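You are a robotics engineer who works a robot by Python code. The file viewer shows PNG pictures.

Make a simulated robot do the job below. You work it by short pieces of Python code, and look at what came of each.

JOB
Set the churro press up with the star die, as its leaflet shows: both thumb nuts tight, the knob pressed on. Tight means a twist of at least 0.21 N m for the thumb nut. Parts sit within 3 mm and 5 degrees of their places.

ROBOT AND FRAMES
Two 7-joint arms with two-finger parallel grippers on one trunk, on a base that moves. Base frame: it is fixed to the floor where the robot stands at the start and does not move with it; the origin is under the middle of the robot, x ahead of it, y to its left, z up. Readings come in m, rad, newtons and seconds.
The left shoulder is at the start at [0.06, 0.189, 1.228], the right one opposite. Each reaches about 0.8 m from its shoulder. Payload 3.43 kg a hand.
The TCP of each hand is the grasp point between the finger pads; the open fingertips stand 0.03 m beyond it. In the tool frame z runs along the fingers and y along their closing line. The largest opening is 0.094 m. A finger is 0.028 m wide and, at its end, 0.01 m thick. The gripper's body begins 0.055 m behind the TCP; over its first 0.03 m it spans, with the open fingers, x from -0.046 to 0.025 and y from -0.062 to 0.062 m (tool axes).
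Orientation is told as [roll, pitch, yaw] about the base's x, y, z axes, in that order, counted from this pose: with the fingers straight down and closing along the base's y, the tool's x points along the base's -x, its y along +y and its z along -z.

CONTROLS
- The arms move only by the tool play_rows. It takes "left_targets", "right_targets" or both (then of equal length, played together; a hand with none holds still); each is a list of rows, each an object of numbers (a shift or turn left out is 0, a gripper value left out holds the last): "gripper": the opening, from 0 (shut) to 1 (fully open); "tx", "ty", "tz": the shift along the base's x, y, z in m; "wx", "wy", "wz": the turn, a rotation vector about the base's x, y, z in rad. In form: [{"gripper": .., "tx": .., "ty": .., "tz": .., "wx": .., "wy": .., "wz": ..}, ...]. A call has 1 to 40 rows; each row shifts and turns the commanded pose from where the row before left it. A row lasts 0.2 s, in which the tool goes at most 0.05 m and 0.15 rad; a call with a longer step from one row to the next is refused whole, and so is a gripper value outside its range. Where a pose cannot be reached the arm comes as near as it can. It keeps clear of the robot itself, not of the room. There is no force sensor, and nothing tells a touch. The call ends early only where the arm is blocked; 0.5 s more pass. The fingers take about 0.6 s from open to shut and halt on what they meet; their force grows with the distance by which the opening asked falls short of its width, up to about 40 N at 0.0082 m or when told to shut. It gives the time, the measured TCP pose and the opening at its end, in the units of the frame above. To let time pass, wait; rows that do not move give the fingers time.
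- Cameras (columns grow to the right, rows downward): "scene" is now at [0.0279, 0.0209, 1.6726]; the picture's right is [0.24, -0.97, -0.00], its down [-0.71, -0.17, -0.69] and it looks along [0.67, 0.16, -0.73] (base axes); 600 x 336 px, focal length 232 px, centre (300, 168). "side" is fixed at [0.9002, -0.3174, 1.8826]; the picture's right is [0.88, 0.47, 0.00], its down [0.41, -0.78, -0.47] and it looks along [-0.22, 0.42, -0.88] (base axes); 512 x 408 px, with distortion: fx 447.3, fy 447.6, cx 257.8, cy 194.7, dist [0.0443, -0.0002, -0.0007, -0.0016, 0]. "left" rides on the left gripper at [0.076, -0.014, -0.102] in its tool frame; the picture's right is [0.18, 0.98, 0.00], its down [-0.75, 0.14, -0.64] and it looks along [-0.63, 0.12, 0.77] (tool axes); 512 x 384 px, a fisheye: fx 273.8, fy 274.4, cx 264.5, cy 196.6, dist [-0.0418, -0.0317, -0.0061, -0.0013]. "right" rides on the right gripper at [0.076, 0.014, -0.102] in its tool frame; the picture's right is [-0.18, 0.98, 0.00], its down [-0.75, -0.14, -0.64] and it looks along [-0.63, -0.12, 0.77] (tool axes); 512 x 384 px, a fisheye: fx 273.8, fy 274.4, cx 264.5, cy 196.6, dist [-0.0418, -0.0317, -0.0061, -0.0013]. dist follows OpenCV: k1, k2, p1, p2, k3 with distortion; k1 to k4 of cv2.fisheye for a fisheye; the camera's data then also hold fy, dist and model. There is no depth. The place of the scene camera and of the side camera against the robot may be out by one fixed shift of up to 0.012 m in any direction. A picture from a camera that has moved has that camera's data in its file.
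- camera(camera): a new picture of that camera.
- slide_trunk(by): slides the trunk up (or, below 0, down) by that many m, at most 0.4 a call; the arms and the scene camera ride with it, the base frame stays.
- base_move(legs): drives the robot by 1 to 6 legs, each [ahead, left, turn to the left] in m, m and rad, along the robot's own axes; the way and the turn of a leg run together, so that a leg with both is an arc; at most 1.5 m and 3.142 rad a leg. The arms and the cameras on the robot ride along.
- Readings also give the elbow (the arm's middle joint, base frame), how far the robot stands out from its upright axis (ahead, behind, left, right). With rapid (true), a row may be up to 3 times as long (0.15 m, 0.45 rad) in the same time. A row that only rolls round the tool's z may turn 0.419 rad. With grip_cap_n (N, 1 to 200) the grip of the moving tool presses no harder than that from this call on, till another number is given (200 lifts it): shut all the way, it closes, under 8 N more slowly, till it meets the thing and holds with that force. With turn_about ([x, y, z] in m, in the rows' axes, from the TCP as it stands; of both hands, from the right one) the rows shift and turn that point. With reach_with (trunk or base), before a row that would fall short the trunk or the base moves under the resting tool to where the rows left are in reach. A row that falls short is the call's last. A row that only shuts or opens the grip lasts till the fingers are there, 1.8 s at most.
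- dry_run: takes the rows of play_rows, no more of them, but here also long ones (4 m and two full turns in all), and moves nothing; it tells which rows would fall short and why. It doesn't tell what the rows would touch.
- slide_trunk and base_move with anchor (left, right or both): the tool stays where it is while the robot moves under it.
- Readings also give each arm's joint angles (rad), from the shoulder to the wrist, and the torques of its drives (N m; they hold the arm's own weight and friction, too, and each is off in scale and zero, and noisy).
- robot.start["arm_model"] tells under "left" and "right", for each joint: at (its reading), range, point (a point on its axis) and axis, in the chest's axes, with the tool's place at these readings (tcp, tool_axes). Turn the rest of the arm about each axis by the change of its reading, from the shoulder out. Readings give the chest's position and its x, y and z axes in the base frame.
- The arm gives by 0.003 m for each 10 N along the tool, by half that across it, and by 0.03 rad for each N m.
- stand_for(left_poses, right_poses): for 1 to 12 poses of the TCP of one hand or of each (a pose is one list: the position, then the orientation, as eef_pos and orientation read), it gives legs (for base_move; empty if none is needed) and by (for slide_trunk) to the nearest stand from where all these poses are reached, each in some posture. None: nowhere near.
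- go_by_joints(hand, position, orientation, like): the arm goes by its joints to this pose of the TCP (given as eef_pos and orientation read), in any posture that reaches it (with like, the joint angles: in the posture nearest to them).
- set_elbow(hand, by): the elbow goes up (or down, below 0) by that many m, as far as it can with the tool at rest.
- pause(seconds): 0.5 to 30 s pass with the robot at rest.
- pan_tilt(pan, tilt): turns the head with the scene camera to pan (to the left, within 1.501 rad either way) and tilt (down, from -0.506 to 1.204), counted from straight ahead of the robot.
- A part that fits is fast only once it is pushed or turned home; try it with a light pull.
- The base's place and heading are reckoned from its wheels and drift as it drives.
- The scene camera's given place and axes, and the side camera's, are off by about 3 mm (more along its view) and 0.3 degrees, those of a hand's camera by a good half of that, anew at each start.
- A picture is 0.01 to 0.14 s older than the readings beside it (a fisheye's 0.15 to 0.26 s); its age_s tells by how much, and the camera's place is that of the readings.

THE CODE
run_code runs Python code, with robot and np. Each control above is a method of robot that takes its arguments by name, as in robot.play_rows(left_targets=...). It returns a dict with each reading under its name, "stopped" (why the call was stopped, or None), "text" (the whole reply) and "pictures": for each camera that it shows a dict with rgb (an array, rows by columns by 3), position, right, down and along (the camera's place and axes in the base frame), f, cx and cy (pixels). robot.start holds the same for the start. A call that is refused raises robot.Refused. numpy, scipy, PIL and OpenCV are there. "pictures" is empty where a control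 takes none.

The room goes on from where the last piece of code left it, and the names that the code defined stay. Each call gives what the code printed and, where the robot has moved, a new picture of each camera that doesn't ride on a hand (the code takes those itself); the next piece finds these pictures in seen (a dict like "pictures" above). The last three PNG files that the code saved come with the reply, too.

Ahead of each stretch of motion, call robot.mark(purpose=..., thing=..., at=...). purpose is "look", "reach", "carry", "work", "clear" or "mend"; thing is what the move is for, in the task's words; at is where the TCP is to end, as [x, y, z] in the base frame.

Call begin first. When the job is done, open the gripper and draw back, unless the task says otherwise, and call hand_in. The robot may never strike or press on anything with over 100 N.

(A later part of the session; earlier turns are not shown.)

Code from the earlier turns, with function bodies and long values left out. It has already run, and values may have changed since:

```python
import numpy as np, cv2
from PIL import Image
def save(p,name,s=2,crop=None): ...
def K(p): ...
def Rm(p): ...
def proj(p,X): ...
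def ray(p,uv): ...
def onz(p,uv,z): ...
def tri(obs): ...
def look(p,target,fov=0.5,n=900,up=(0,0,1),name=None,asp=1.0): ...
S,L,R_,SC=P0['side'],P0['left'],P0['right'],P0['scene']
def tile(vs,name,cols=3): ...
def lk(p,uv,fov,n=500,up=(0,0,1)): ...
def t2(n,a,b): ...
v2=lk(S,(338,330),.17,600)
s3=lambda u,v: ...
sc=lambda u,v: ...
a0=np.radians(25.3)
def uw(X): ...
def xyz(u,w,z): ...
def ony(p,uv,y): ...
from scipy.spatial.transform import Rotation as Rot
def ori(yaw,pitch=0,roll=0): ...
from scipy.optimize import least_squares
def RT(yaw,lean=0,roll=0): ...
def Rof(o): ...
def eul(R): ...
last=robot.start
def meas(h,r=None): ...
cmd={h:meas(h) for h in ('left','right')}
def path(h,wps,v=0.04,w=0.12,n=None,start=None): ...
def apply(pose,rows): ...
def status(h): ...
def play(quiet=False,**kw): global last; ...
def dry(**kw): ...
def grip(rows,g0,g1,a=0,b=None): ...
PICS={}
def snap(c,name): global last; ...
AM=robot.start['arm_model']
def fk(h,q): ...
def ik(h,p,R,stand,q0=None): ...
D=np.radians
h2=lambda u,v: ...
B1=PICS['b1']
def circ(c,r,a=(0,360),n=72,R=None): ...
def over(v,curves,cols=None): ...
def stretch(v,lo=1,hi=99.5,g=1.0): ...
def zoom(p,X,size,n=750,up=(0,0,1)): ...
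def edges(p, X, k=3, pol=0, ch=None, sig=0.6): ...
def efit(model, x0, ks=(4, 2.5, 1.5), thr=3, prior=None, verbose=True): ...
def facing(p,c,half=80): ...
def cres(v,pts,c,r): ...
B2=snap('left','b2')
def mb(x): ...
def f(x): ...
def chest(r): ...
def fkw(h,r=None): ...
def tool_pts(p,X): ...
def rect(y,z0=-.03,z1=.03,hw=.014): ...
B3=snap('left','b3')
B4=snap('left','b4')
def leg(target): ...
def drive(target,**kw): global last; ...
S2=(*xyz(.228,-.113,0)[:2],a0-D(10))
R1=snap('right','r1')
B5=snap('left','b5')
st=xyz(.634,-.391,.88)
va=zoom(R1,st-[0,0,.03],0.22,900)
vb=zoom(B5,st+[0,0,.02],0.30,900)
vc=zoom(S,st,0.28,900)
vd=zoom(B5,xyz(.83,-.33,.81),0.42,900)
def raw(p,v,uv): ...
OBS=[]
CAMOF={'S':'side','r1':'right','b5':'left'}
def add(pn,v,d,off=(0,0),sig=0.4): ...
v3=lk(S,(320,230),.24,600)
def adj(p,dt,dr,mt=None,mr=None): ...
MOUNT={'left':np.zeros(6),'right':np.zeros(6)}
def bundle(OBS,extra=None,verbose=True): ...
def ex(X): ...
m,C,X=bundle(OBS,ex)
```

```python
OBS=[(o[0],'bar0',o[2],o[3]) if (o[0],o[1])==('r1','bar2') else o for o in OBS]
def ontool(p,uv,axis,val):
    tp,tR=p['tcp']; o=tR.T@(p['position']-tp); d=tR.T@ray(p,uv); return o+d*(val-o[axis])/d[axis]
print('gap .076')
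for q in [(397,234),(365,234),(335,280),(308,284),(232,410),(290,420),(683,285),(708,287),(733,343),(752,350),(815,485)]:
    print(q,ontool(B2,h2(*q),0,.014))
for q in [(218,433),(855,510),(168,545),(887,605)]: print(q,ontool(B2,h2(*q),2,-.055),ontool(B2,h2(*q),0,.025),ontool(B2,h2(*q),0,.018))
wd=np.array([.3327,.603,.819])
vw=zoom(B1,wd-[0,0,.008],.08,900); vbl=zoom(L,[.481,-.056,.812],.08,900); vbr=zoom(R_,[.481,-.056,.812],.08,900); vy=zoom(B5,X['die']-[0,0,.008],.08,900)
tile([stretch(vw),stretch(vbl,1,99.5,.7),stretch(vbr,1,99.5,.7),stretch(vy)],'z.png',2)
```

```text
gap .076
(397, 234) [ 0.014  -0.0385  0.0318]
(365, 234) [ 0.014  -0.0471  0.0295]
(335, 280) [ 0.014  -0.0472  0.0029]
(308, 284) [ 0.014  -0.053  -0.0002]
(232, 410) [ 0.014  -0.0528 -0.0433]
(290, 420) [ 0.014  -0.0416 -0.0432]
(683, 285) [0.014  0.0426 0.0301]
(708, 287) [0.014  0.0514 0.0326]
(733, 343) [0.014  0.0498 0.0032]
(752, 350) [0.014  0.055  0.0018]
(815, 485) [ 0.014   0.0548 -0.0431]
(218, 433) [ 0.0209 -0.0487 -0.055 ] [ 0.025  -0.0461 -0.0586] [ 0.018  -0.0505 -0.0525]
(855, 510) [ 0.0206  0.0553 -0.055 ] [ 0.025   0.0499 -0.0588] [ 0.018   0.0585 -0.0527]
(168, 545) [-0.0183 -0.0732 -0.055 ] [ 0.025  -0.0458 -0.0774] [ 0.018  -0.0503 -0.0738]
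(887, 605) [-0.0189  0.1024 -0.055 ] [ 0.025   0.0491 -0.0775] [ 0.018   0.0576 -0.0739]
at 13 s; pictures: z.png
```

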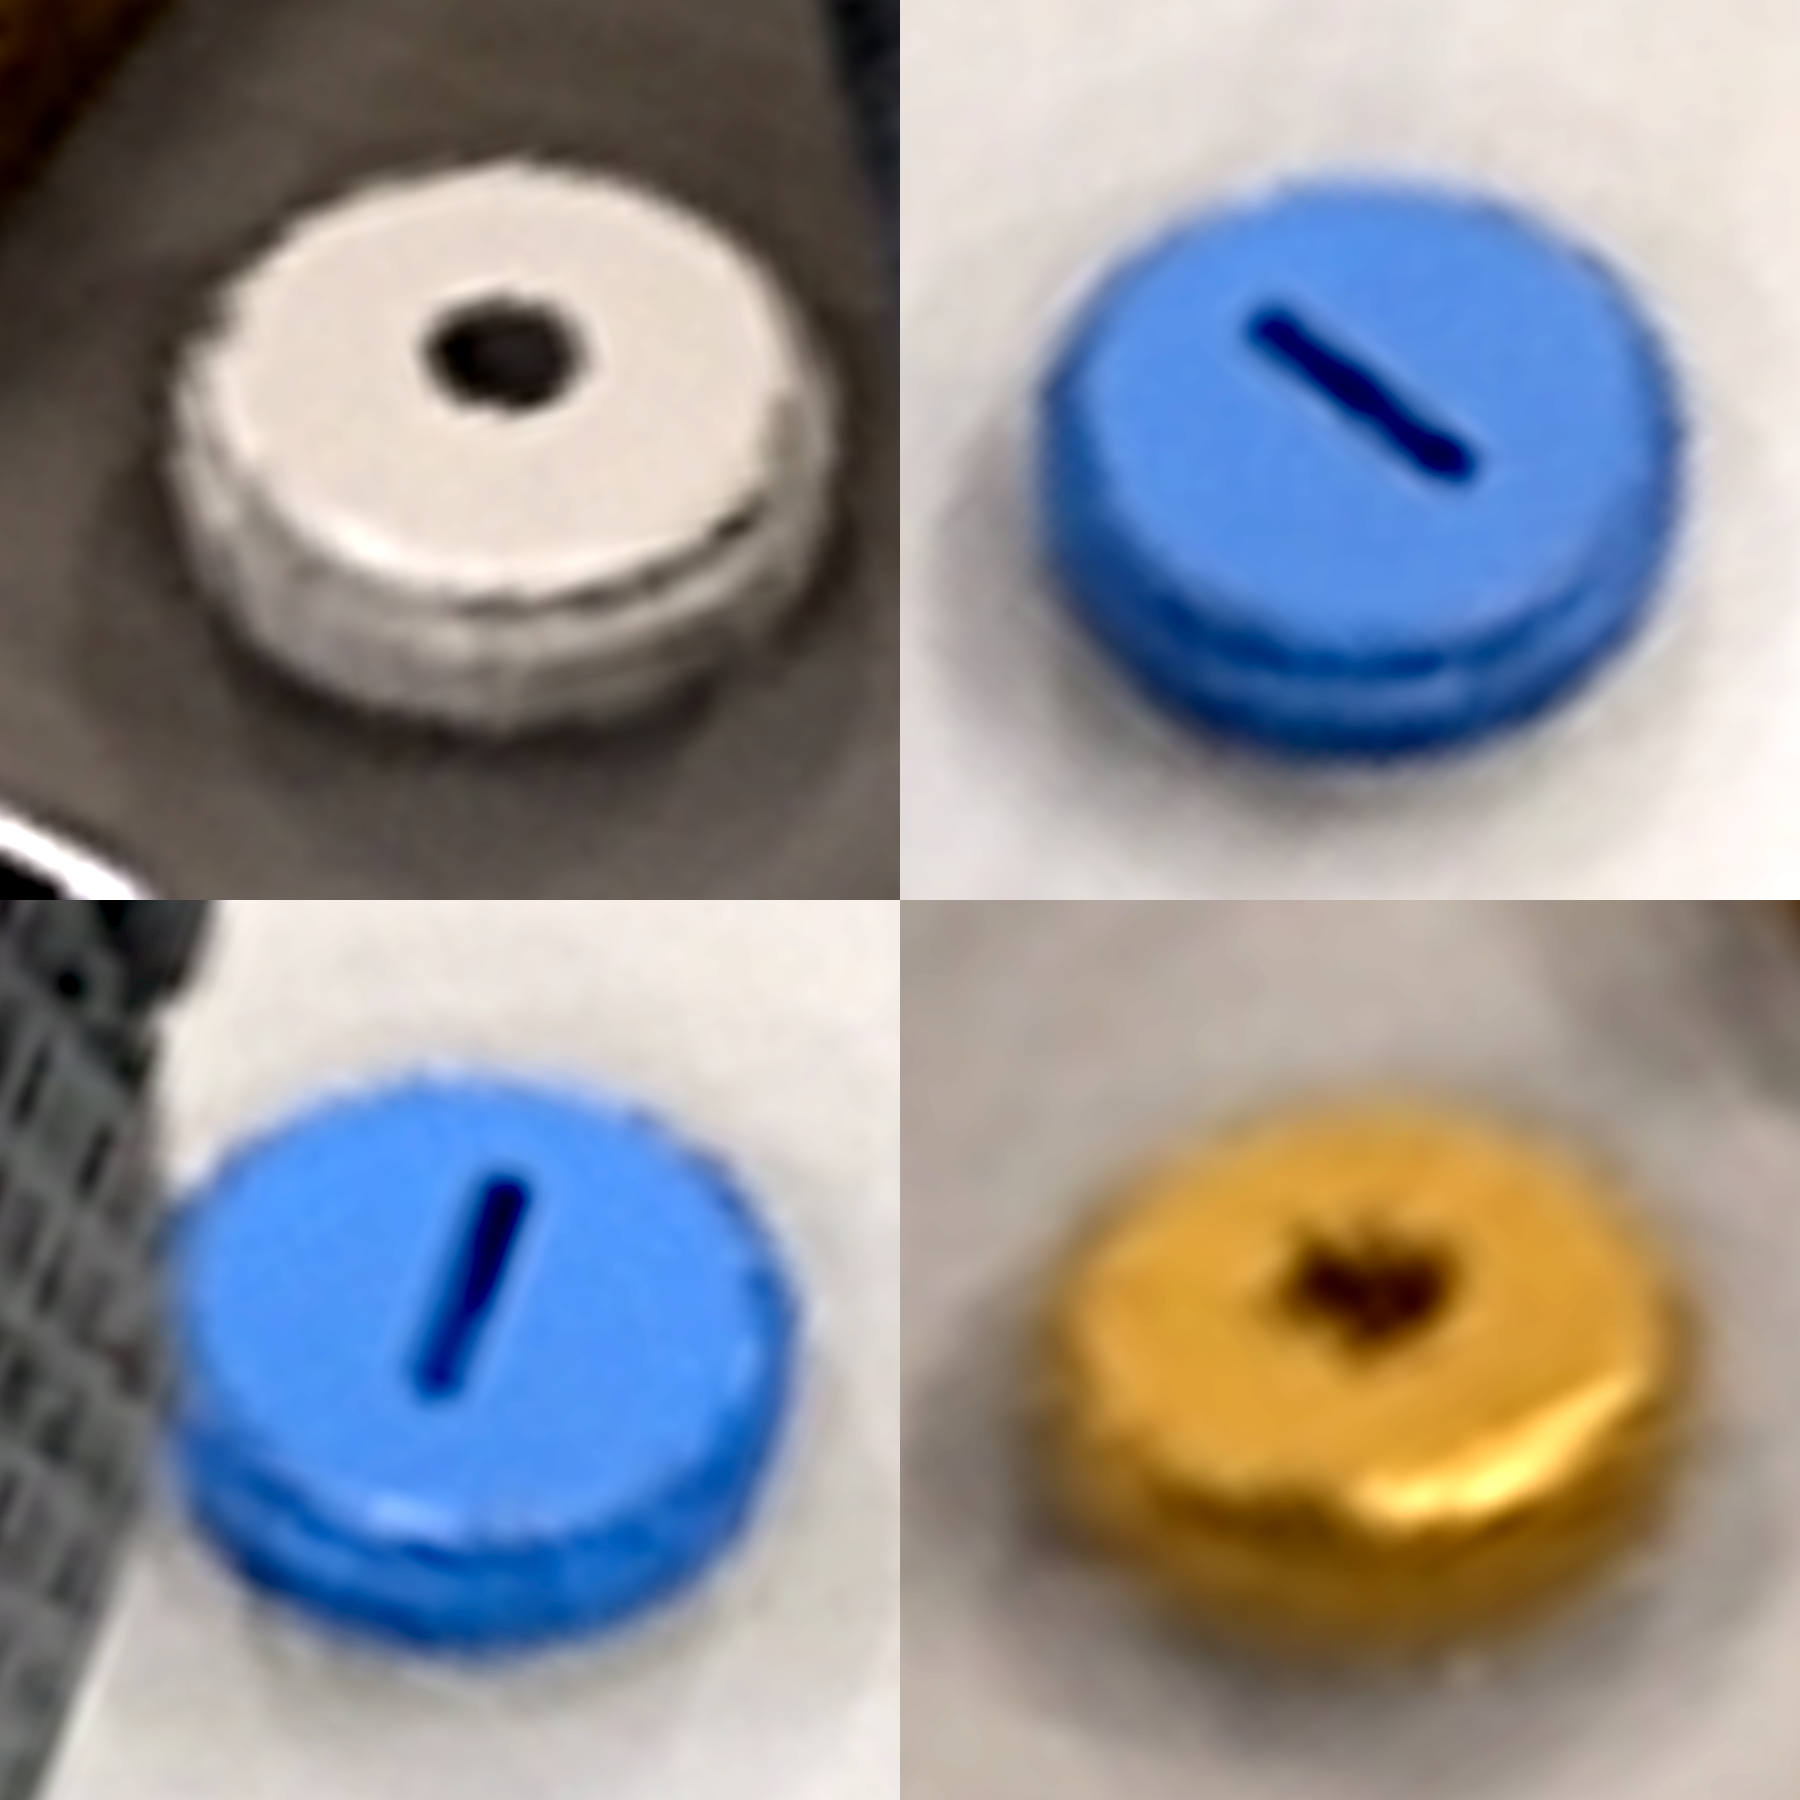

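```python
def standnow():
    o,C=chest(last); return (o[0],o[1],np.arctan2(C[1,0],C[0,0]),o[2])
def shoulder(h):
    o,C=chest(last); return o+C@np.array(AM[h]['point'][1])
def azim(h,p): d=np.asarray(p)-shoulder(h); return np.arctan2(d[1],d[0])
def ik3(h,p,R,stand,q0,j3):
    x,y,th,zc=stand; C=Rot.from_euler('z',th).as_matrix(); o=np.array([x,y,zc])
    pl=C.T@(p-o); Rl=C.T@R; rg=np.array(AM[h]['range'])
    def f(q):
        a,b,_=fk(h,q); return np.r_[(a-pl)*10,Rot.from_matrix(b@Rl.T).as_rotvec()*2,0.02*(q[2]-j3),0.004*(q-q0)]
    s=least_squares(f,np.clip(q0,rg[:,0]+.011,rg[:,1]-.011),bounds=(rg[:,0]+.01,rg[:,1]-.01))
    return s.x,np.linalg.norm(s.fun[:6])/10,fk(h,s.x)[2]@C.T+o
def dseg(P,a,b):
    t=np.clip((P-a)@(b-a)/((b-a)@(b-a)),0,1); return np.linalg.norm(P-a-t[:,None]*(b-a),axis=1)
def dbox(Q,lo,hi): return np.linalg.norm(np.maximum(0,np.maximum(np.array(lo)-Q,Q-np.array(hi))),axis=1)
def handclear(h,p,R,P,gap):
    Q=(P-p)@R; sy=0.014 if h=='right' else -0.014; g=gap/2; A=Q.copy(); A[:,1]=np.abs(A[:,1])
    d=dict(finger=np.minimum(dbox(A,[-.014,g,0],[.014,g+.011,.031]),dbox(A,[-.014,g,-.06],[.014,g+.017,.003])),
       body=np.minimum(dbox(Q,[-.025,-.052,-.11],[.025,.052,-.055]),dbox(Q,[-.046,-.022,-.11],[0,.022,-.055])),
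       cam=np.minimum(np.linalg.norm(Q-[.083,sy,-.11],axis=1)-.028,dseg(Q,np.array([.08,sy,-.115]),np.array([0,0,-.125]))-.012),
       wrist=dseg(Q,np.array([0,0,-.13]),np.array([0,0,-.205]))-.05)
    return {k:v.min() for k,v in d.items()}
def check(h,rows,P,gap=.094,j3=0.6,start=None,stand=None,show=True):
    pp=start or cmd[h]; q=np.array(last[h+'_joint angles']); st=stand or standnow(); mn={}
    for r in rows:
        pp=apply(pp,[r]); gap=r['gripper']*.094 if 'gripper' in r else gap
        q,e,pts=ik3(h,*pp,st,q,j3); c=handclear(h,*pp,P,gap); c['fore']=dseg(P,pts[3],pts[5]).min()-.046
        for k in c: mn[k]=min(mn.get(k,9),c[k])
        if show: print(np.round(uw(pp[0]),3),np.round(q,2),round(e,4),{k:int(v*1e3) for k,v in c.items()})
    print('min mm',{k:int(v*1e3) for k,v in mn.items()})
def line(a,b,n=25): return np.linspace(a,b,n)
leafP=np.concatenate([line(xyz(.394,w,.805),xyz(.566,w,1.066)) for w in np.linspace(-.165,.247,22)])
rodsP=np.r_[line(X['rodLb'],X['rodLt']),line(X['rodRb'],X['rodRt'])]
plP=line(X['pbase'],X['ptip'])
LD=D(33); die=X['die'].copy(); az=azim('right',die); Rd=RT(az,LD); fw=np.array([np.cos(az),np.sin(az),0])
corner=Rd@[.014,0,.03]
gd=np.r_[die[:2],0.8070]-fw*0.0015-corner
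print(uw(gd),np.degrees(az-a0))
rows=path('right',[(xyz(.575,-.335,1.11),RT(az,D(12))),(xyz(.72,-.381,1.115),RT(az,D(28))),(xyz(.815,-.397,1.02),Rd),(gd+[0,0,.07]-fw*.012,Rd)])
grip(rows,.094,.078,len(rows)-6)
check('right',rows+path('right',[(gd,Rd)],start=apply(cmd['right'],rows)),np.r_[rodsP,leafP]); dry(right=rows)
```

```text
[ 0.8529 -0.4034  0.8398] -9.278548990793267
[ 0.535 -0.302  1.049] [-0.19  0.09  0.6   2.1  -0.01  0.34  0.2 ] 0.0 {'finger': 73, 'body': 96, 'cam': 153, 'wrist': 130, 'fore': 188}
[ 0.545 -0.314  1.078] [-0.15 -0.02  0.6   2.1  -0.03  0.38  0.18] 0.0 {'finger': 87, 'body': 118, 'cam': 170, 'wrist': 155, 'fore': 217}
[ 0.563 -0.328  1.104] [-0.11 -0.09  0.6   2.07 -0.04  0.4   0.14] 0.0 {'finger': 84, 'body': 140, 'cam': 185, 'wrist': 173, 'fore': 243}
[ 0.586 -0.34   1.111] [-0.08 -0.08  0.6   2.02 -0.05  0.36  0.11] 0.0 {'finger': 71, 'body': 144, 'cam': 184, 'wrist': 171, 'fore': 250}
[ 0.618 -0.351  1.113] [-0.05 -0.02  0.6   1.95 -0.05  0.3   0.09] 0.0 {'finger': 60, 'body': 137, 'cam': 178, 'wrist': 163, 'fore': 242}
[ 0.654 -0.363  1.114] [-0.03  0.05  0.6   1.86 -0.04  0.25  0.06] 0.0 {'finger': 57, 'body': 126, 'cam': 153, 'wrist': 156, 'fore': 233}
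[ 0.69  -0.373  1.115] [-0.01  0.12  0.6   1.75 -0.02  0.22  0.03] 0.0 {'finger': 69, 'body': 122, 'cam': 132, 'wrist': 152, 'fore': 225}
[ 0.722 -0.381  1.115] [-0.01  0.19  0.6   1.64 -0.    0.22  0.  ] 0.0 {'finger': 92, 'body': 126, 'cam': 118, 'wrist': 152, 'fore': 220}
[ 0.75  -0.387  1.104] [-0.    0.28  0.6   1.54  0.01  0.2  -0.01] 0.0 {'finger': 111, 'body': 122, 'cam': 99, 'wrist': 145, 'fore': 206}
[ 0.778 -0.392  1.078] [-0.    0.41  0.6   1.44  0.01  0.15 -0.01] 0.0 {'finger': 121, 'body': 116, 'cam': 72, 'wrist': 128, 'fore': 181}
[ 0.802 -0.395  1.046] [-0.    0.54  0.6   1.33  0.    0.11 -0.  ] 0.0 {'finger': 124, 'body': 115, 'cam': 48, 'wrist': 112, 'fore': 152}
[ 0.817 -0.397  1.015] [-0.    0.65  0.6   1.23 -0.    0.09  0.  ] 0.0 {'finger': 128, 'body': 111, 'cam': 38, 'wrist': 101, 'fore': 129}
[ 0.828 -0.399  0.984] [-0.    0.76  0.6   1.14 -0.    0.07  0.  ] 0.0 {'finger': 137, 'body': 107, 'cam': 42, 'wrist': 93, 'fore': 108}
[ 0.837 -0.401  0.95 ] [-0.    0.87  0.6   1.04 -0.    0.06  0.  ] 0.0 {'finger': 145, 'body': 111, 'cam': 50, 'wrist': 82, 'fore': 88}
[ 0.841 -0.401  0.921] [-0.    0.97  0.6   0.96  0.    0.05 -0.  ] 0.0 {'finger': 149, 'body': 115, 'cam': 54, 'wrist': 70, 'fore': 72}
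[ 0.841 -0.401  0.91 ] [-0.    1.    0.6   0.93  0.    0.04 -0.  ] 0.0 {'finger': 150, 'body': 115, 'cam': 55, 'wrist': 65, 'fore': 65}
[ 0.843 -0.402  0.9  ] [-0.    1.03  0.6   0.89  0.    0.04 -0.  ] 0.0 {'finger': 152, 'body': 117, 'cam': 56, 'wrist': 63, 'fore': 60}
[ 0.847 -0.402  0.875] [-0.    1.13  0.6   0.79  0.    0.05 -0.  ] 0.0 {'finger': 156, 'body': 121, 'cam': 60, 'wrist': 60, 'fore': 46}
[ 0.851 -0.403  0.849] [-0.    1.23  0.6   0.67  0.    0.08 -0.  ] 0.0 {'finger': 160, 'body': 125, 'cam': 65, 'wrist': 63, 'fore': 31}
[ 0.853 -0.403  0.84 ] [-0.    1.27  0.6   0.61  0.    0.09 -0.  ] 0.0 {'finger': 162, 'body': 127, 'cam': 66, 'wrist': 65, 'fore': 24}
min mm {'finger': 57, 'body': 96, 'cam': 38, 'wrist': 60, 'fore': 24}
every row is in reach
at 13 s; pictures: scene, side
```

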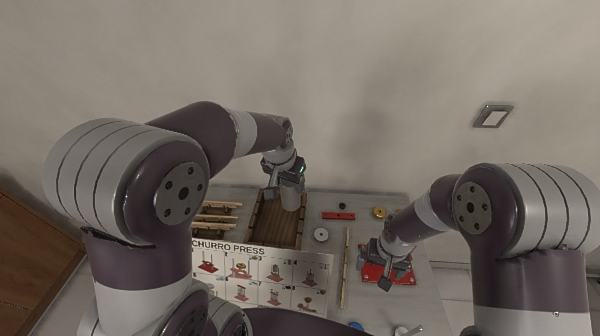

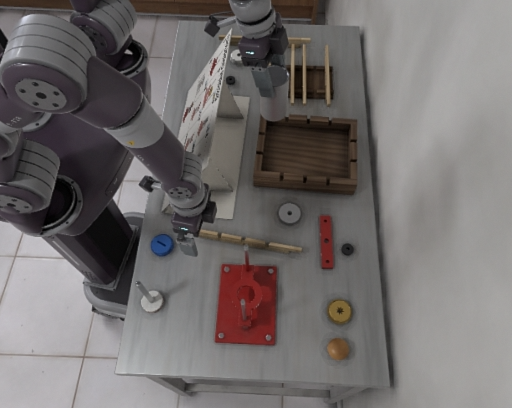

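```python
robot.mark(purpose="reach",thing="star die",at=list(gd))
play(right=rows)
R2=snap('right','r2'); save(R2,'r.png',2); CAMOF['r2']='right'
pf,Rf,pts=fkw('right'); print('forearm clearance',dseg(rodsP,pts[3],pts[5]).min()-.046, last['chest position'])
v=zoom(R2,die-[0,0,.008],.09,900); v2_=zoom(R2,X['knob']-[0,0,.008],.08,900)
tile([v,v2_],'z.png',2)
```

```text
right t 17.3 pos [ 0.9302 -0.0032  0.9113] uw [ 0.8396 -0.4004  0.9113] err mm [-1.8  0.3  1.5] rot [ 0.0046 -0.0008 -0.0019] gap 0.078 
  q [-0.007, 1.025, 0.436, 1.114, -0.086, -0.012, 0.093] tq [0.25, -15.5, -14.87, -5.55, -0.13, -0.52, 0.06] stopped None
forearm clearance 0.06337252412807469 [0.2589, -0.0015, 1.2272]
at 17 s; pictures: scene, side, r.png, z.png
```

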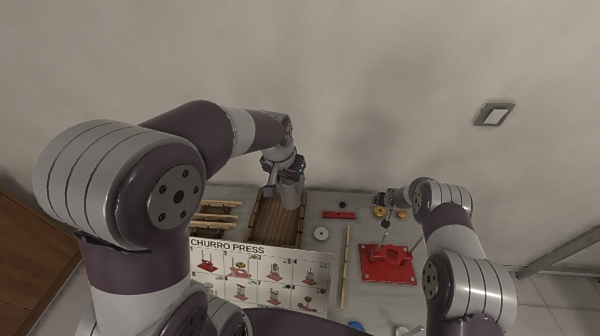

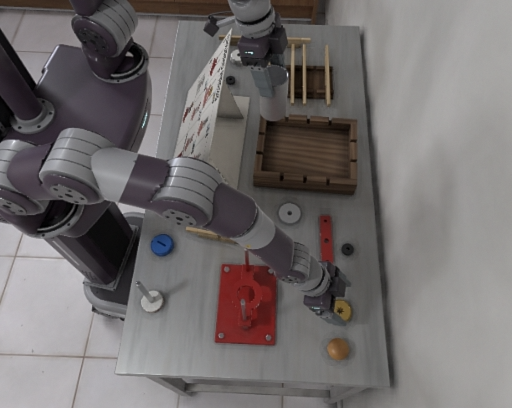

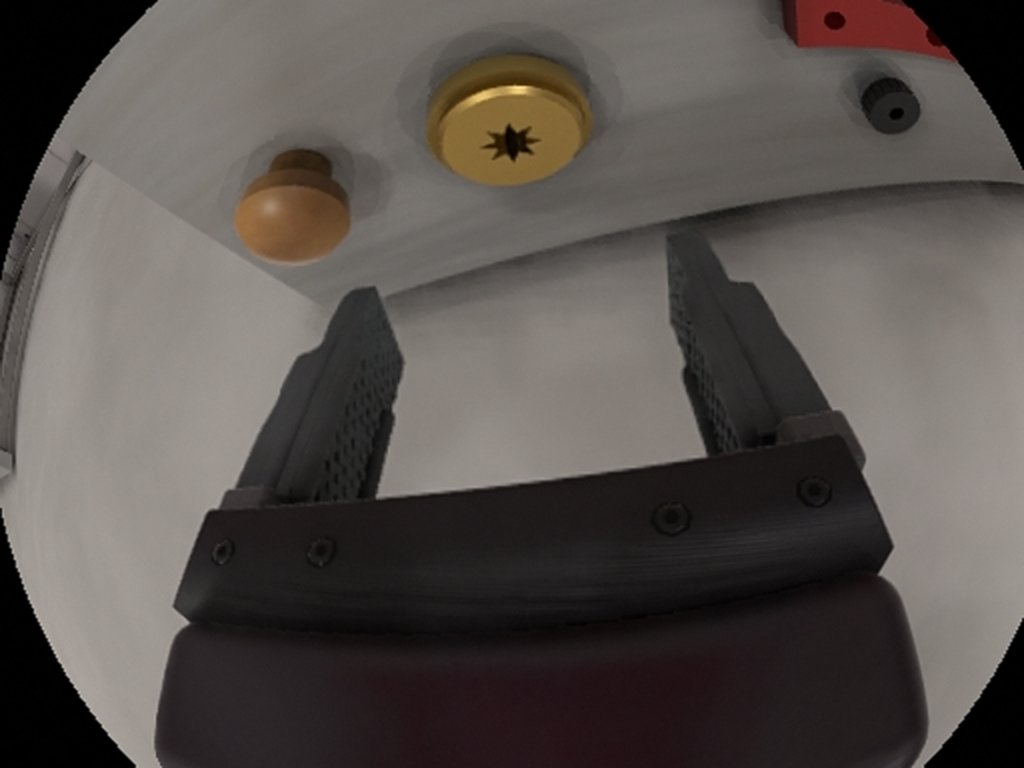

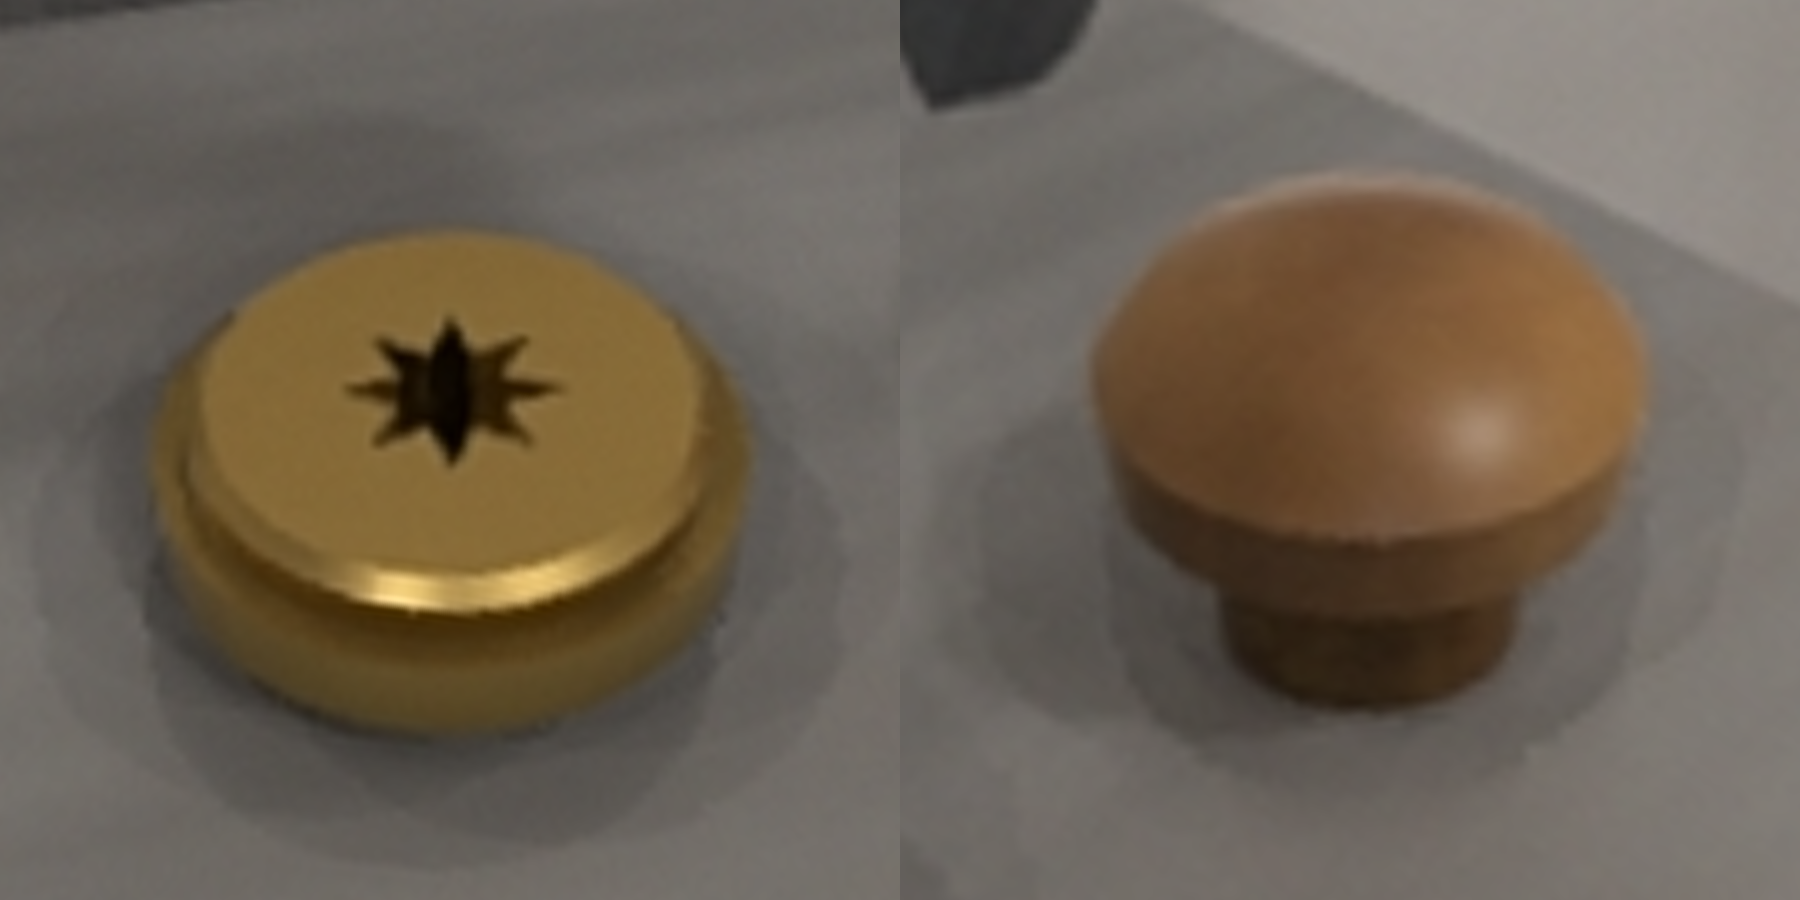

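```python
add('r2',v,dict(die=(452,389)))
add('r2',None,dict(nutR=h2(896,113),bar2=h2(835,20)),sig=.6)
m,C,X=bundle(OBS,ex,verbose=False); print(m,{k:uw(X[k]) for k in ('die','ring','nutR','rodLt','rodRt')})
def f(x):
    c=lambda z:np.r_[x[:2],z]
    return np.r_[(onz(v,(452,389),x[2])[:2]-x[:2]),cres(v,[(200,400),(703,400),(452,230),(450,571)],c(x[2]),x[3]),cres(v,[(150,450),(755,450),(450,665),(250,590),(655,590)],c(x[4]),x[5]),cres(v,[(450,733),(260,665),(640,668)],c(x[6]),x[5]),cres(v,[(186,455),(450,615)],c(x[7]),x[8]),(x[5]-.029)*10]*1e3
s=least_squares(f,[*die,.024,.813,.029,.805,.816,.0255]); print(s.x,uw(s.x[:3]),np.round(s.fun,1)); xd=s.x
vs=[]
for p,g in ((R2,.078),(B2,.076)):
    for sy in (-1,1):
        vv=look(p,tool_pts(p,[0,sy*g/2,.02]),.35,700,up=-p['tcp'][1][:,0]); vs.append(vv)
tile([over(stretch(vv,g=.7),[tool_pts(p,rect(sy*g/2))]) for vv,(p,g,sy) in zip(vs,[(R2,.078,-1),(R2,.078,1),(B2,.076,-1),(B2,.076,1)])],'z.png',2)
```

```text
{'left': array([-0.0006, -0.0005,  0.0007,  0.0001, -0.0001, -0.0001]), 'right': array([ 0.0006,  0.0006,  0.    , -0.0003,  0.0004, -0.0003])} {'die': array([ 0.856 , -0.4031,  0.8221]), 'ring': array([ 0.6355, -0.3923,  0.8861]), 'nutR': array([ 0.8823, -0.2432,  0.8142]), 'rodLt': array([ 0.6359, -0.3371,  1.0325]), 'rodRt': array([ 0.6361, -0.4475,  1.0324])}
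[0.9476 0.001  0.8218 0.0237 0.8173 0.029  0.8071 0.819  0.0259] [ 0.8571 -0.4041  0.8218] [-0.3 -0.   0.3  0.2 -0.1 -0.4  0.2  0.3  1.1 -0.8 -0.7  0.9 -0.6 -0.6 -0.   0.  -0. ]
at 17 s; pictures: z.png
```

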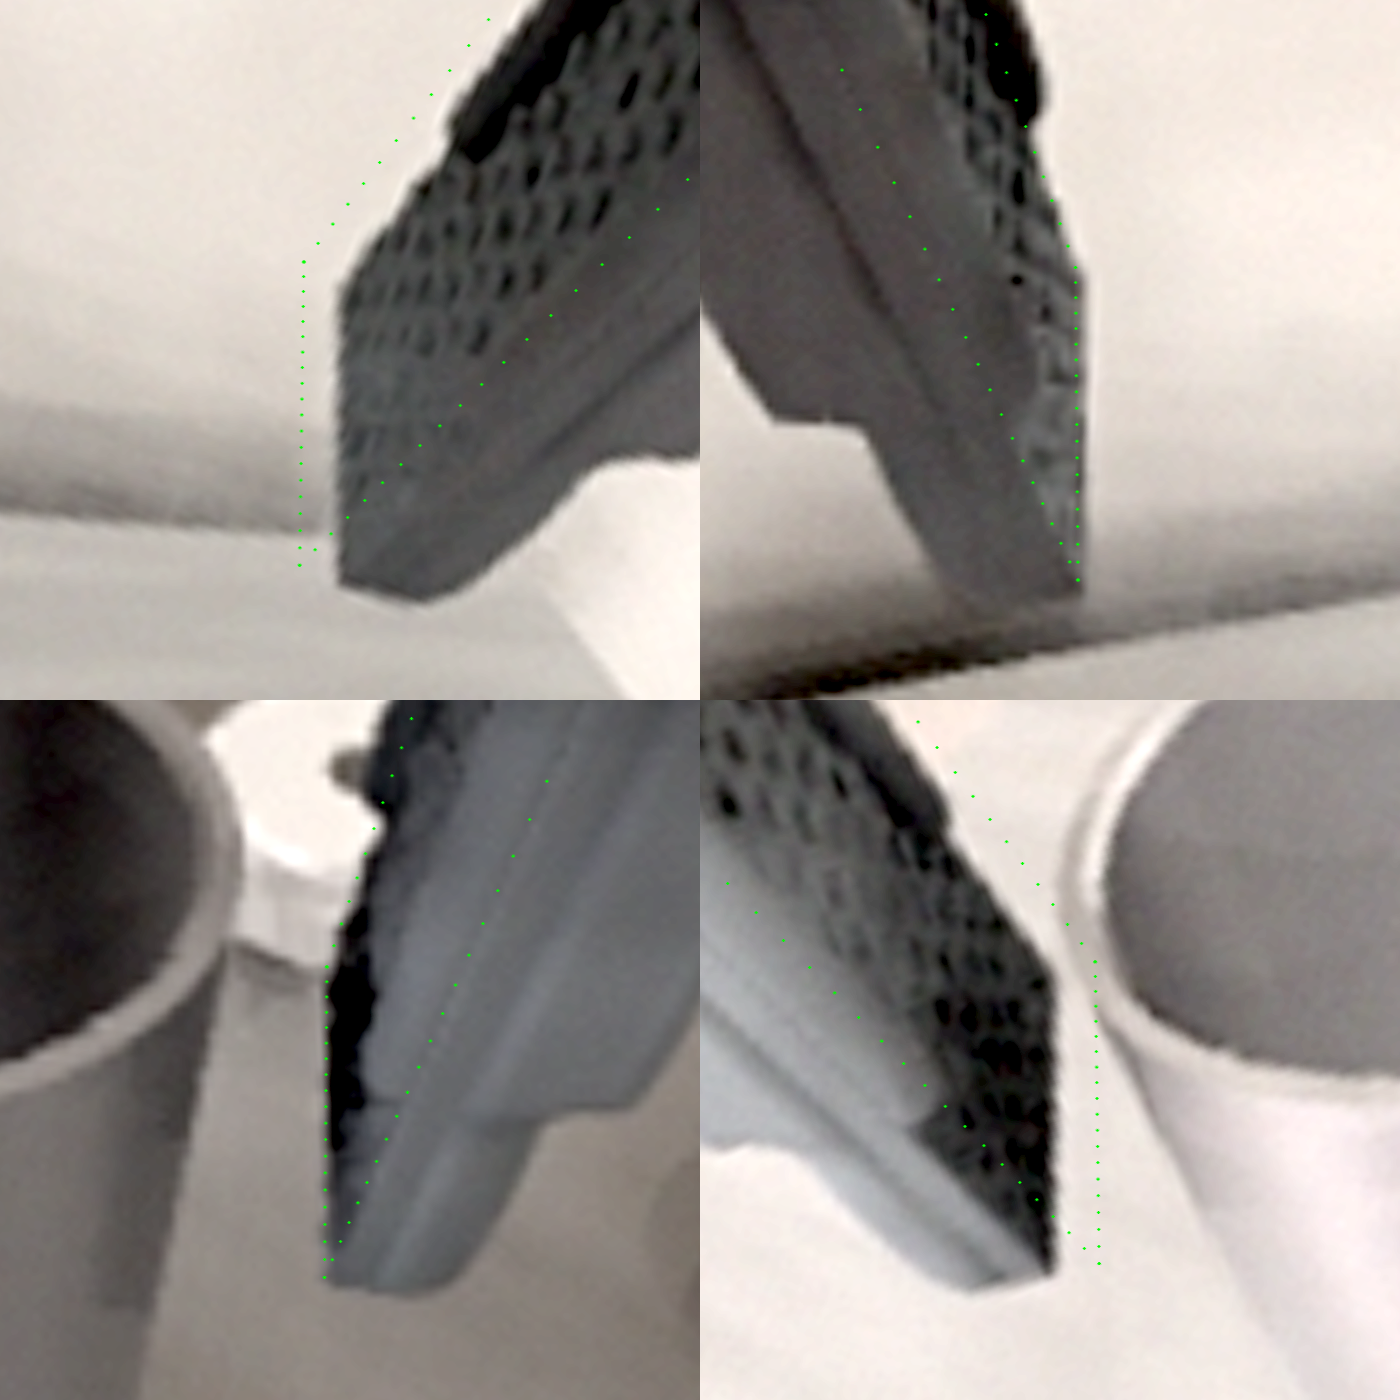

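```python
def intool(p):
    q=dict(p); tp,tR=p['tcp']; q['position']=tR.T@(p['position']-tp)
    q['right'],q['down'],q['along']=Rm(p)@tR; q['tcp']=(np.zeros(3),np.eye(3)); return q
def frame(ax):
    ax=ax/np.linalg.norm(ax); e1=np.array([1.,0,0])-ax*ax[0]; e1/=np.linalg.norm(e1); return np.c_[e1,np.cross(ax,e1),ax]
def silh(p,a,b,r,side,t=(0.05,.95),n=25):
    ax=(b-a)/np.linalg.norm(b-a); d=p['position']-a; d=d-ax*(d@ax); Dn=np.linalg.norm(d); e=d/Dn; g=np.cross(ax,e); c=r/Dn
    o=r*(c*e+side*np.sqrt(1-c*c)*g); return np.linspace(a+(b-a)*t[0],a+(b-a)*t[1],n)+o
T4,T5,T3=intool(B4),intool(B5),intool(B3)
print(T4['position'],T5['position'],intool(R2)['position'])
def mbar(x,ps=(T4,T5)):
    top=x[:3]; bot=x[3:6]; F=frame(bot-top); out=[]
    for p in ps:
        out+=[(p,circ(top,x[6],(-75,75),40,F),0),(p,circ(top,.029,(140,220),20,F),0),(p,circ(bot,.029,(-70,70),30,F),0),(p,silh(p,top,bot,.029,1,(.45,.95)),0),(p,silh(p,top,bot,.029,-1,(.45,.95)),0)]
    return out
xb=efit(mbar,[-.004,.001,.004,.024,.001,.11,.0258],ks=(3,2,1.2))
print('len',np.linalg.norm(xb[3:6]-xb[:3]),'lean',np.degrees(np.arctan2(xb[3]-xb[0],xb[5]-xb[2])),np.degrees(np.arctan2(xb[4]-xb[1],xb[5]-xb[2])))
vv=look(T4,[.005,0,.04],.95,1200,up=(-1,0,0))
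Image.fromarray(over(vv,[m_[1] for m_ in mbar(xb,(T4,))]+[rect(.029),rect(-.029)])['rgb']).save('z.png')
```

```text
[ 0.0754 -0.0161 -0.1038] [ 0.0749 -0.0154 -0.1046] [ 0.0767  0.0135 -0.1018]
fit [-0.0066 -0.      0.0058  0.0227 -0.0006  0.1091  0.0265] rms px 0.59 n 243 sd mm [0.34 0.1  0.39 0.14 0.1  1.   0.21]
len 0.10736173183710102 lean 15.84304346941514 -0.32612258177877423
at 17 s; pictures: z.png
```

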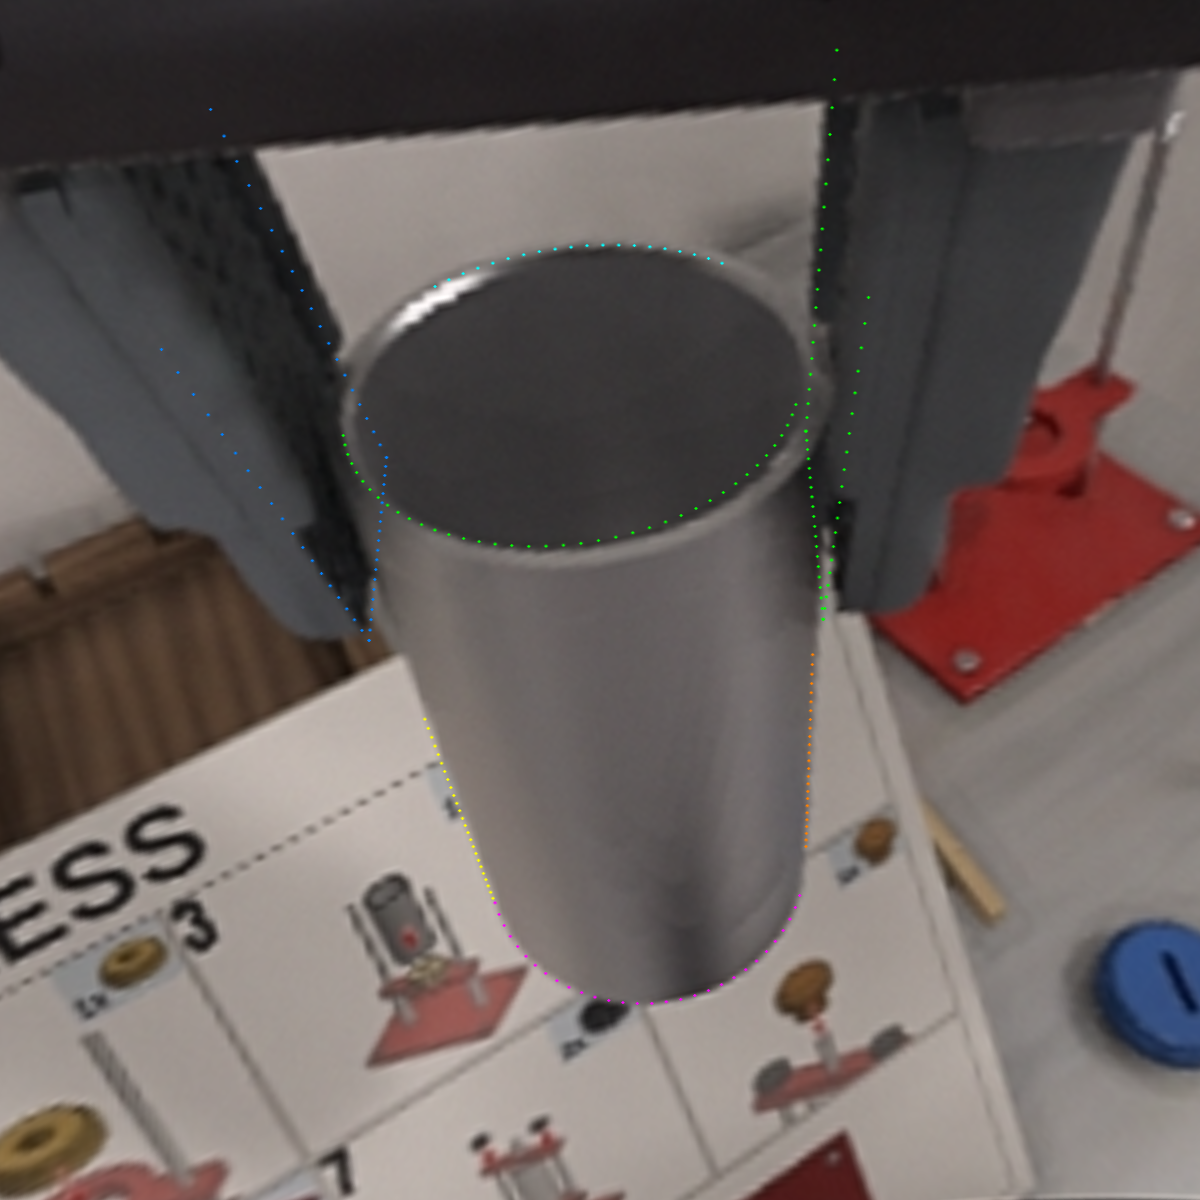

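```python
r=robot.camera(camera='right'); print(r.keys()); print(r['text'])
L['tcp']=meas('left',robot.start); R_['tcp']=meas('right',robot.start)
for n,p in [('L',L),('b1',B1),('b2',B2),('b3',B3),('b4',B4),('b5',B5),('R',R_),('r1',R1),('r2',R2)]:
    q=intool(p); print(n,q['position'],q['right'],q['along'])
print(r['pictures']['right']['position'],R2['position'])
```

```text
dict_keys(['stopped', 'text', 'taken', 'pictures'])
taken
L [ 0.0758 -0.0134 -0.1026] [0.1857 0.9826 0.0011] [-0.6299  0.1182  0.7677]
b1 [ 0.0756 -0.0146 -0.1017] [ 0.1821  0.9833 -0.0016] [-0.6289  0.1177  0.7685]
b2 [ 0.0765 -0.0133 -0.1039] [0.1821 0.9833 0.0009] [-0.6299  0.116   0.7679]
b3 [ 0.077  -0.0136 -0.1042] [0.1831 0.9831 0.0008] [-0.6294  0.1166  0.7683]
b4 [ 0.0754 -0.0161 -0.1038] [ 0.1823  0.9832 -0.001 ] [-0.6319  0.118   0.7661]
b5 [ 0.0749 -0.0154 -0.1046] [ 0.1846  0.9828 -0.    ] [-0.6305  0.1185  0.7671]
R [ 0.0763  0.0155 -0.1023] [-0.1825  0.9832  0.0006] [-0.6308 -0.1176  0.767 ]
r1 [ 0.0744  0.015  -0.1023] [-0.1865  0.9825  0.0014] [-0.6294 -0.1206  0.7677]
r2 [ 0.0767  0.0135 -0.1018] [-0.1852  0.9827  0.0005] [-0.6301 -0.1192  0.7673]
[ 0.8113 -0.0232  0.9547] [ 0.8113 -0.0232  0.9547]
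at 17 s; pictures: none, as the robot has not moved
```

```python
def orth(M): u_,s_,vt=np.linalg.svd(M); return u_@vt
NOM={'left':(np.array([.076,-.0143,-.1028]),orth(np.mean([Rm(intool(p)) for p in (L,B1,B2,B3,B4,B5)],0))),
     'right':(np.array([.076,.0143,-.1024]),orth(np.mean([Rm(intool(p)) for p in (R_,R1,R2)],0)))}
def settcp(p,h):
    t,M=NOM[h]; tR=Rm(p).T@M; p['read']=p.get('read',p.get('tcp')); p['tcp']=(p['position']-tR@t,tR); return p
for p in (L,B1,B2,B3,B4,B5): settcp(p,'left')
for p in (R_,R1,R2): settcp(p,'right')
def snap(c,name):
    p=robot.camera(camera=c)['pictures'][c]
    if c in NOM:
        p['read']=meas(c); p['cmd']=cmd[c]; settcp(p,c)
        print(name,'camtcp-cmd',np.round((p['tcp'][0]-cmd[c][0])*1e3,1),np.round(Rot.from_matrix(p['tcp'][1]@cmd[c][1].T).as_rotvec(),4),'read-cmd',np.round((p['read'][0]-cmd[c][0])*1e3,1))
    PICS[name]=p; CAMOF[name]=c; return p
die=xd[:3].copy()
gd=np.r_[die[:2],0.8092]-fw*0.0015-corner+Rd[:,1]*0.001
off=R2['tcp'][0]-cmd['right'][0]; print('off',off)
tgt=gd-off
rows=grip(path('right',[(tgt,Rd)],v=0.02),.078,.072)
robot.mark(purpose="reach",thing="star die",at=list(tgt))
play(right=rows)
R3=snap('right','r3'); save(R3,'r.png',2)
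pf,Rf,pts=fkw('right'); print('forearm clearance',dseg(rodsP,pts[3],pts[5]).min()-.046, last['chest position'])
v3=zoom(R3,die-[0,0,.005],.12,1200)
cs=[circ(die,xd[3]),circ(np.r_[die[:2],xd[4]],.029),circ(np.r_[die[:2],xd[6]],.029,facing(R3,die)),tool_pts(R3,rect(.036)),tool_pts(R3,rect(-.036))]
Image.fromarray(over(stretch(v3),cs)['rgb']).save('z.png')
```

```text
off [-0.0018 -0.0005  0.0006]
right t 19.1 pos [ 0.9401 -0.0009  0.8416] uw [ 0.8495 -0.4026  0.8416] err mm [-3.2 -1.6  0.2] rot [ 0.0035  0.003  -0.0039] gap 0.0717 
  q [-0.007, 1.267, 0.429, 0.857, -0.072, 0.012, 0.079] tq [-0.26, -16.02, -14.53, -4.91, -0.06, -0.67, 0.0] stopped None
r3 camtcp-cmd [-2.2 -2.4 -0.6] [ 0.0018  0.0031 -0.0041] read-cmd [-3.2 -1.6  0.2]
forearm clearance 0.029160943419247146 [0.2589, -0.0015, 1.2272]
at 19 s; pictures: scene, side, r.png, z.png
```

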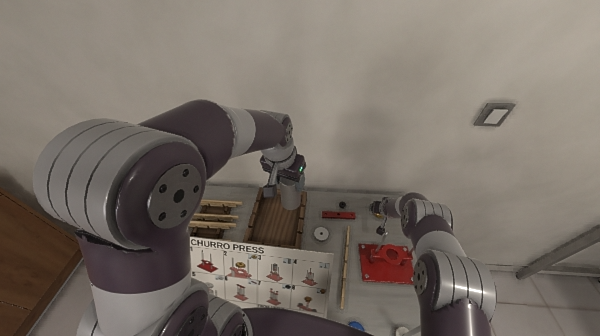

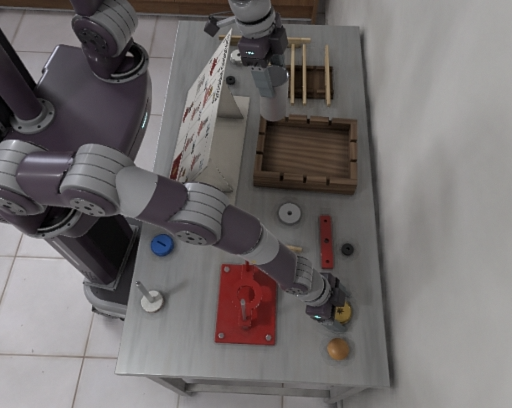

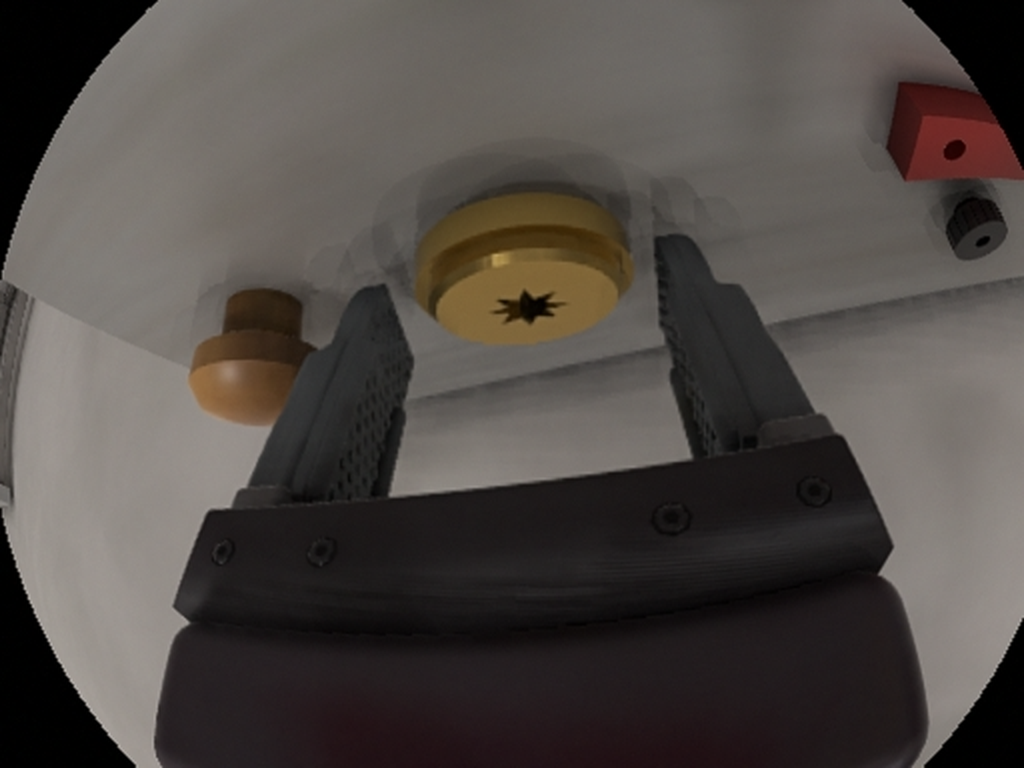

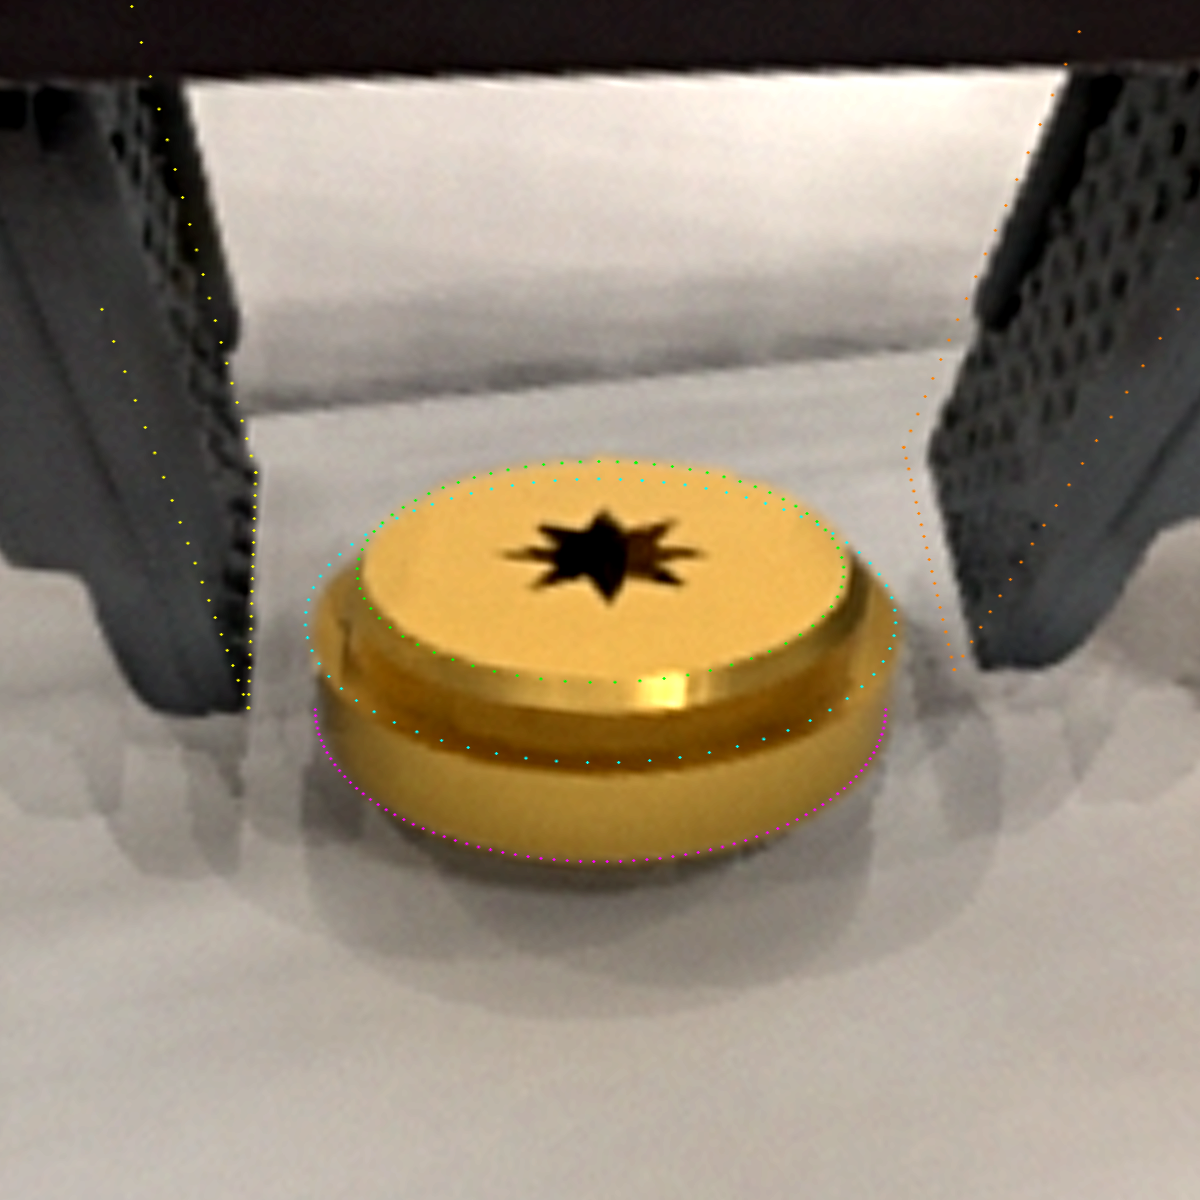

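```python
def diecurves(p,c,F,sh):
    # c: top centre; F[:,2] up; sh: r_top, d_flange_top, d_flange_bot
    up=F[:,2]; d=F.T@(p['position']-c); a=np.degrees(np.arctan2(d[1],d[0]))
    return [(p,circ(c,sh[0],(a+125,a+235),30,F),0),(p,circ(c,sh[0],(a-75,a+75),40,F),0),(p,circ(c-up*sh[1],sh[3],(a-35,a+35),20,F),0),(p,circ(c-up*sh[1],sh[3],(a+80,a+110),8,F),0),(p,circ(c-up*sh[1],sh[3],(a-110,a-80),8,F),0),(p,circ(c-up*sh[2],sh[3],(a-65,a+65),40,F),0)]
def md(x): return diecurves(R2,x[:3],np.eye(3),[*x[6:9],.0288])+diecurves(R3,x[3:6],np.eye(3),[*x[6:9],.0288])
x=efit(md,[*die,*die,.0237,.0055,.0148],ks=(2,1.5,1),thr=1.5); xdie=x
c3=R3['tcp'][0]+R3['tcp'][1]@[.0145,0,.029]
print('die top rel corner fw,lat,z',(x[3:6]-c3)@fw,(x[3:6]-c3)@Rd[:,1],(x[3:6]-c3)[2],'corner above flange bottom',c3[2]-(x[5]-x[8]))
Image.fromarray(over(stretch(v3),[a[1] for a in md(x)[6:]])['rgb']).save('z.png')
```

```text
fit [0.9467 0.001  0.8224 0.9471 0.0003 0.8224 0.0234 0.0059 0.0151] rms px 0.23 n 281 sd mm [0.14 0.04 0.15 0.12 0.03 0.07 0.03 0.04 0.06]
die top rel corner fw,lat,z 0.002779541731953378 0.00017690373246541957 0.01379619981817437 corner above flange bottom 0.001313758346036753
at 19 s; pictures: z.png
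```

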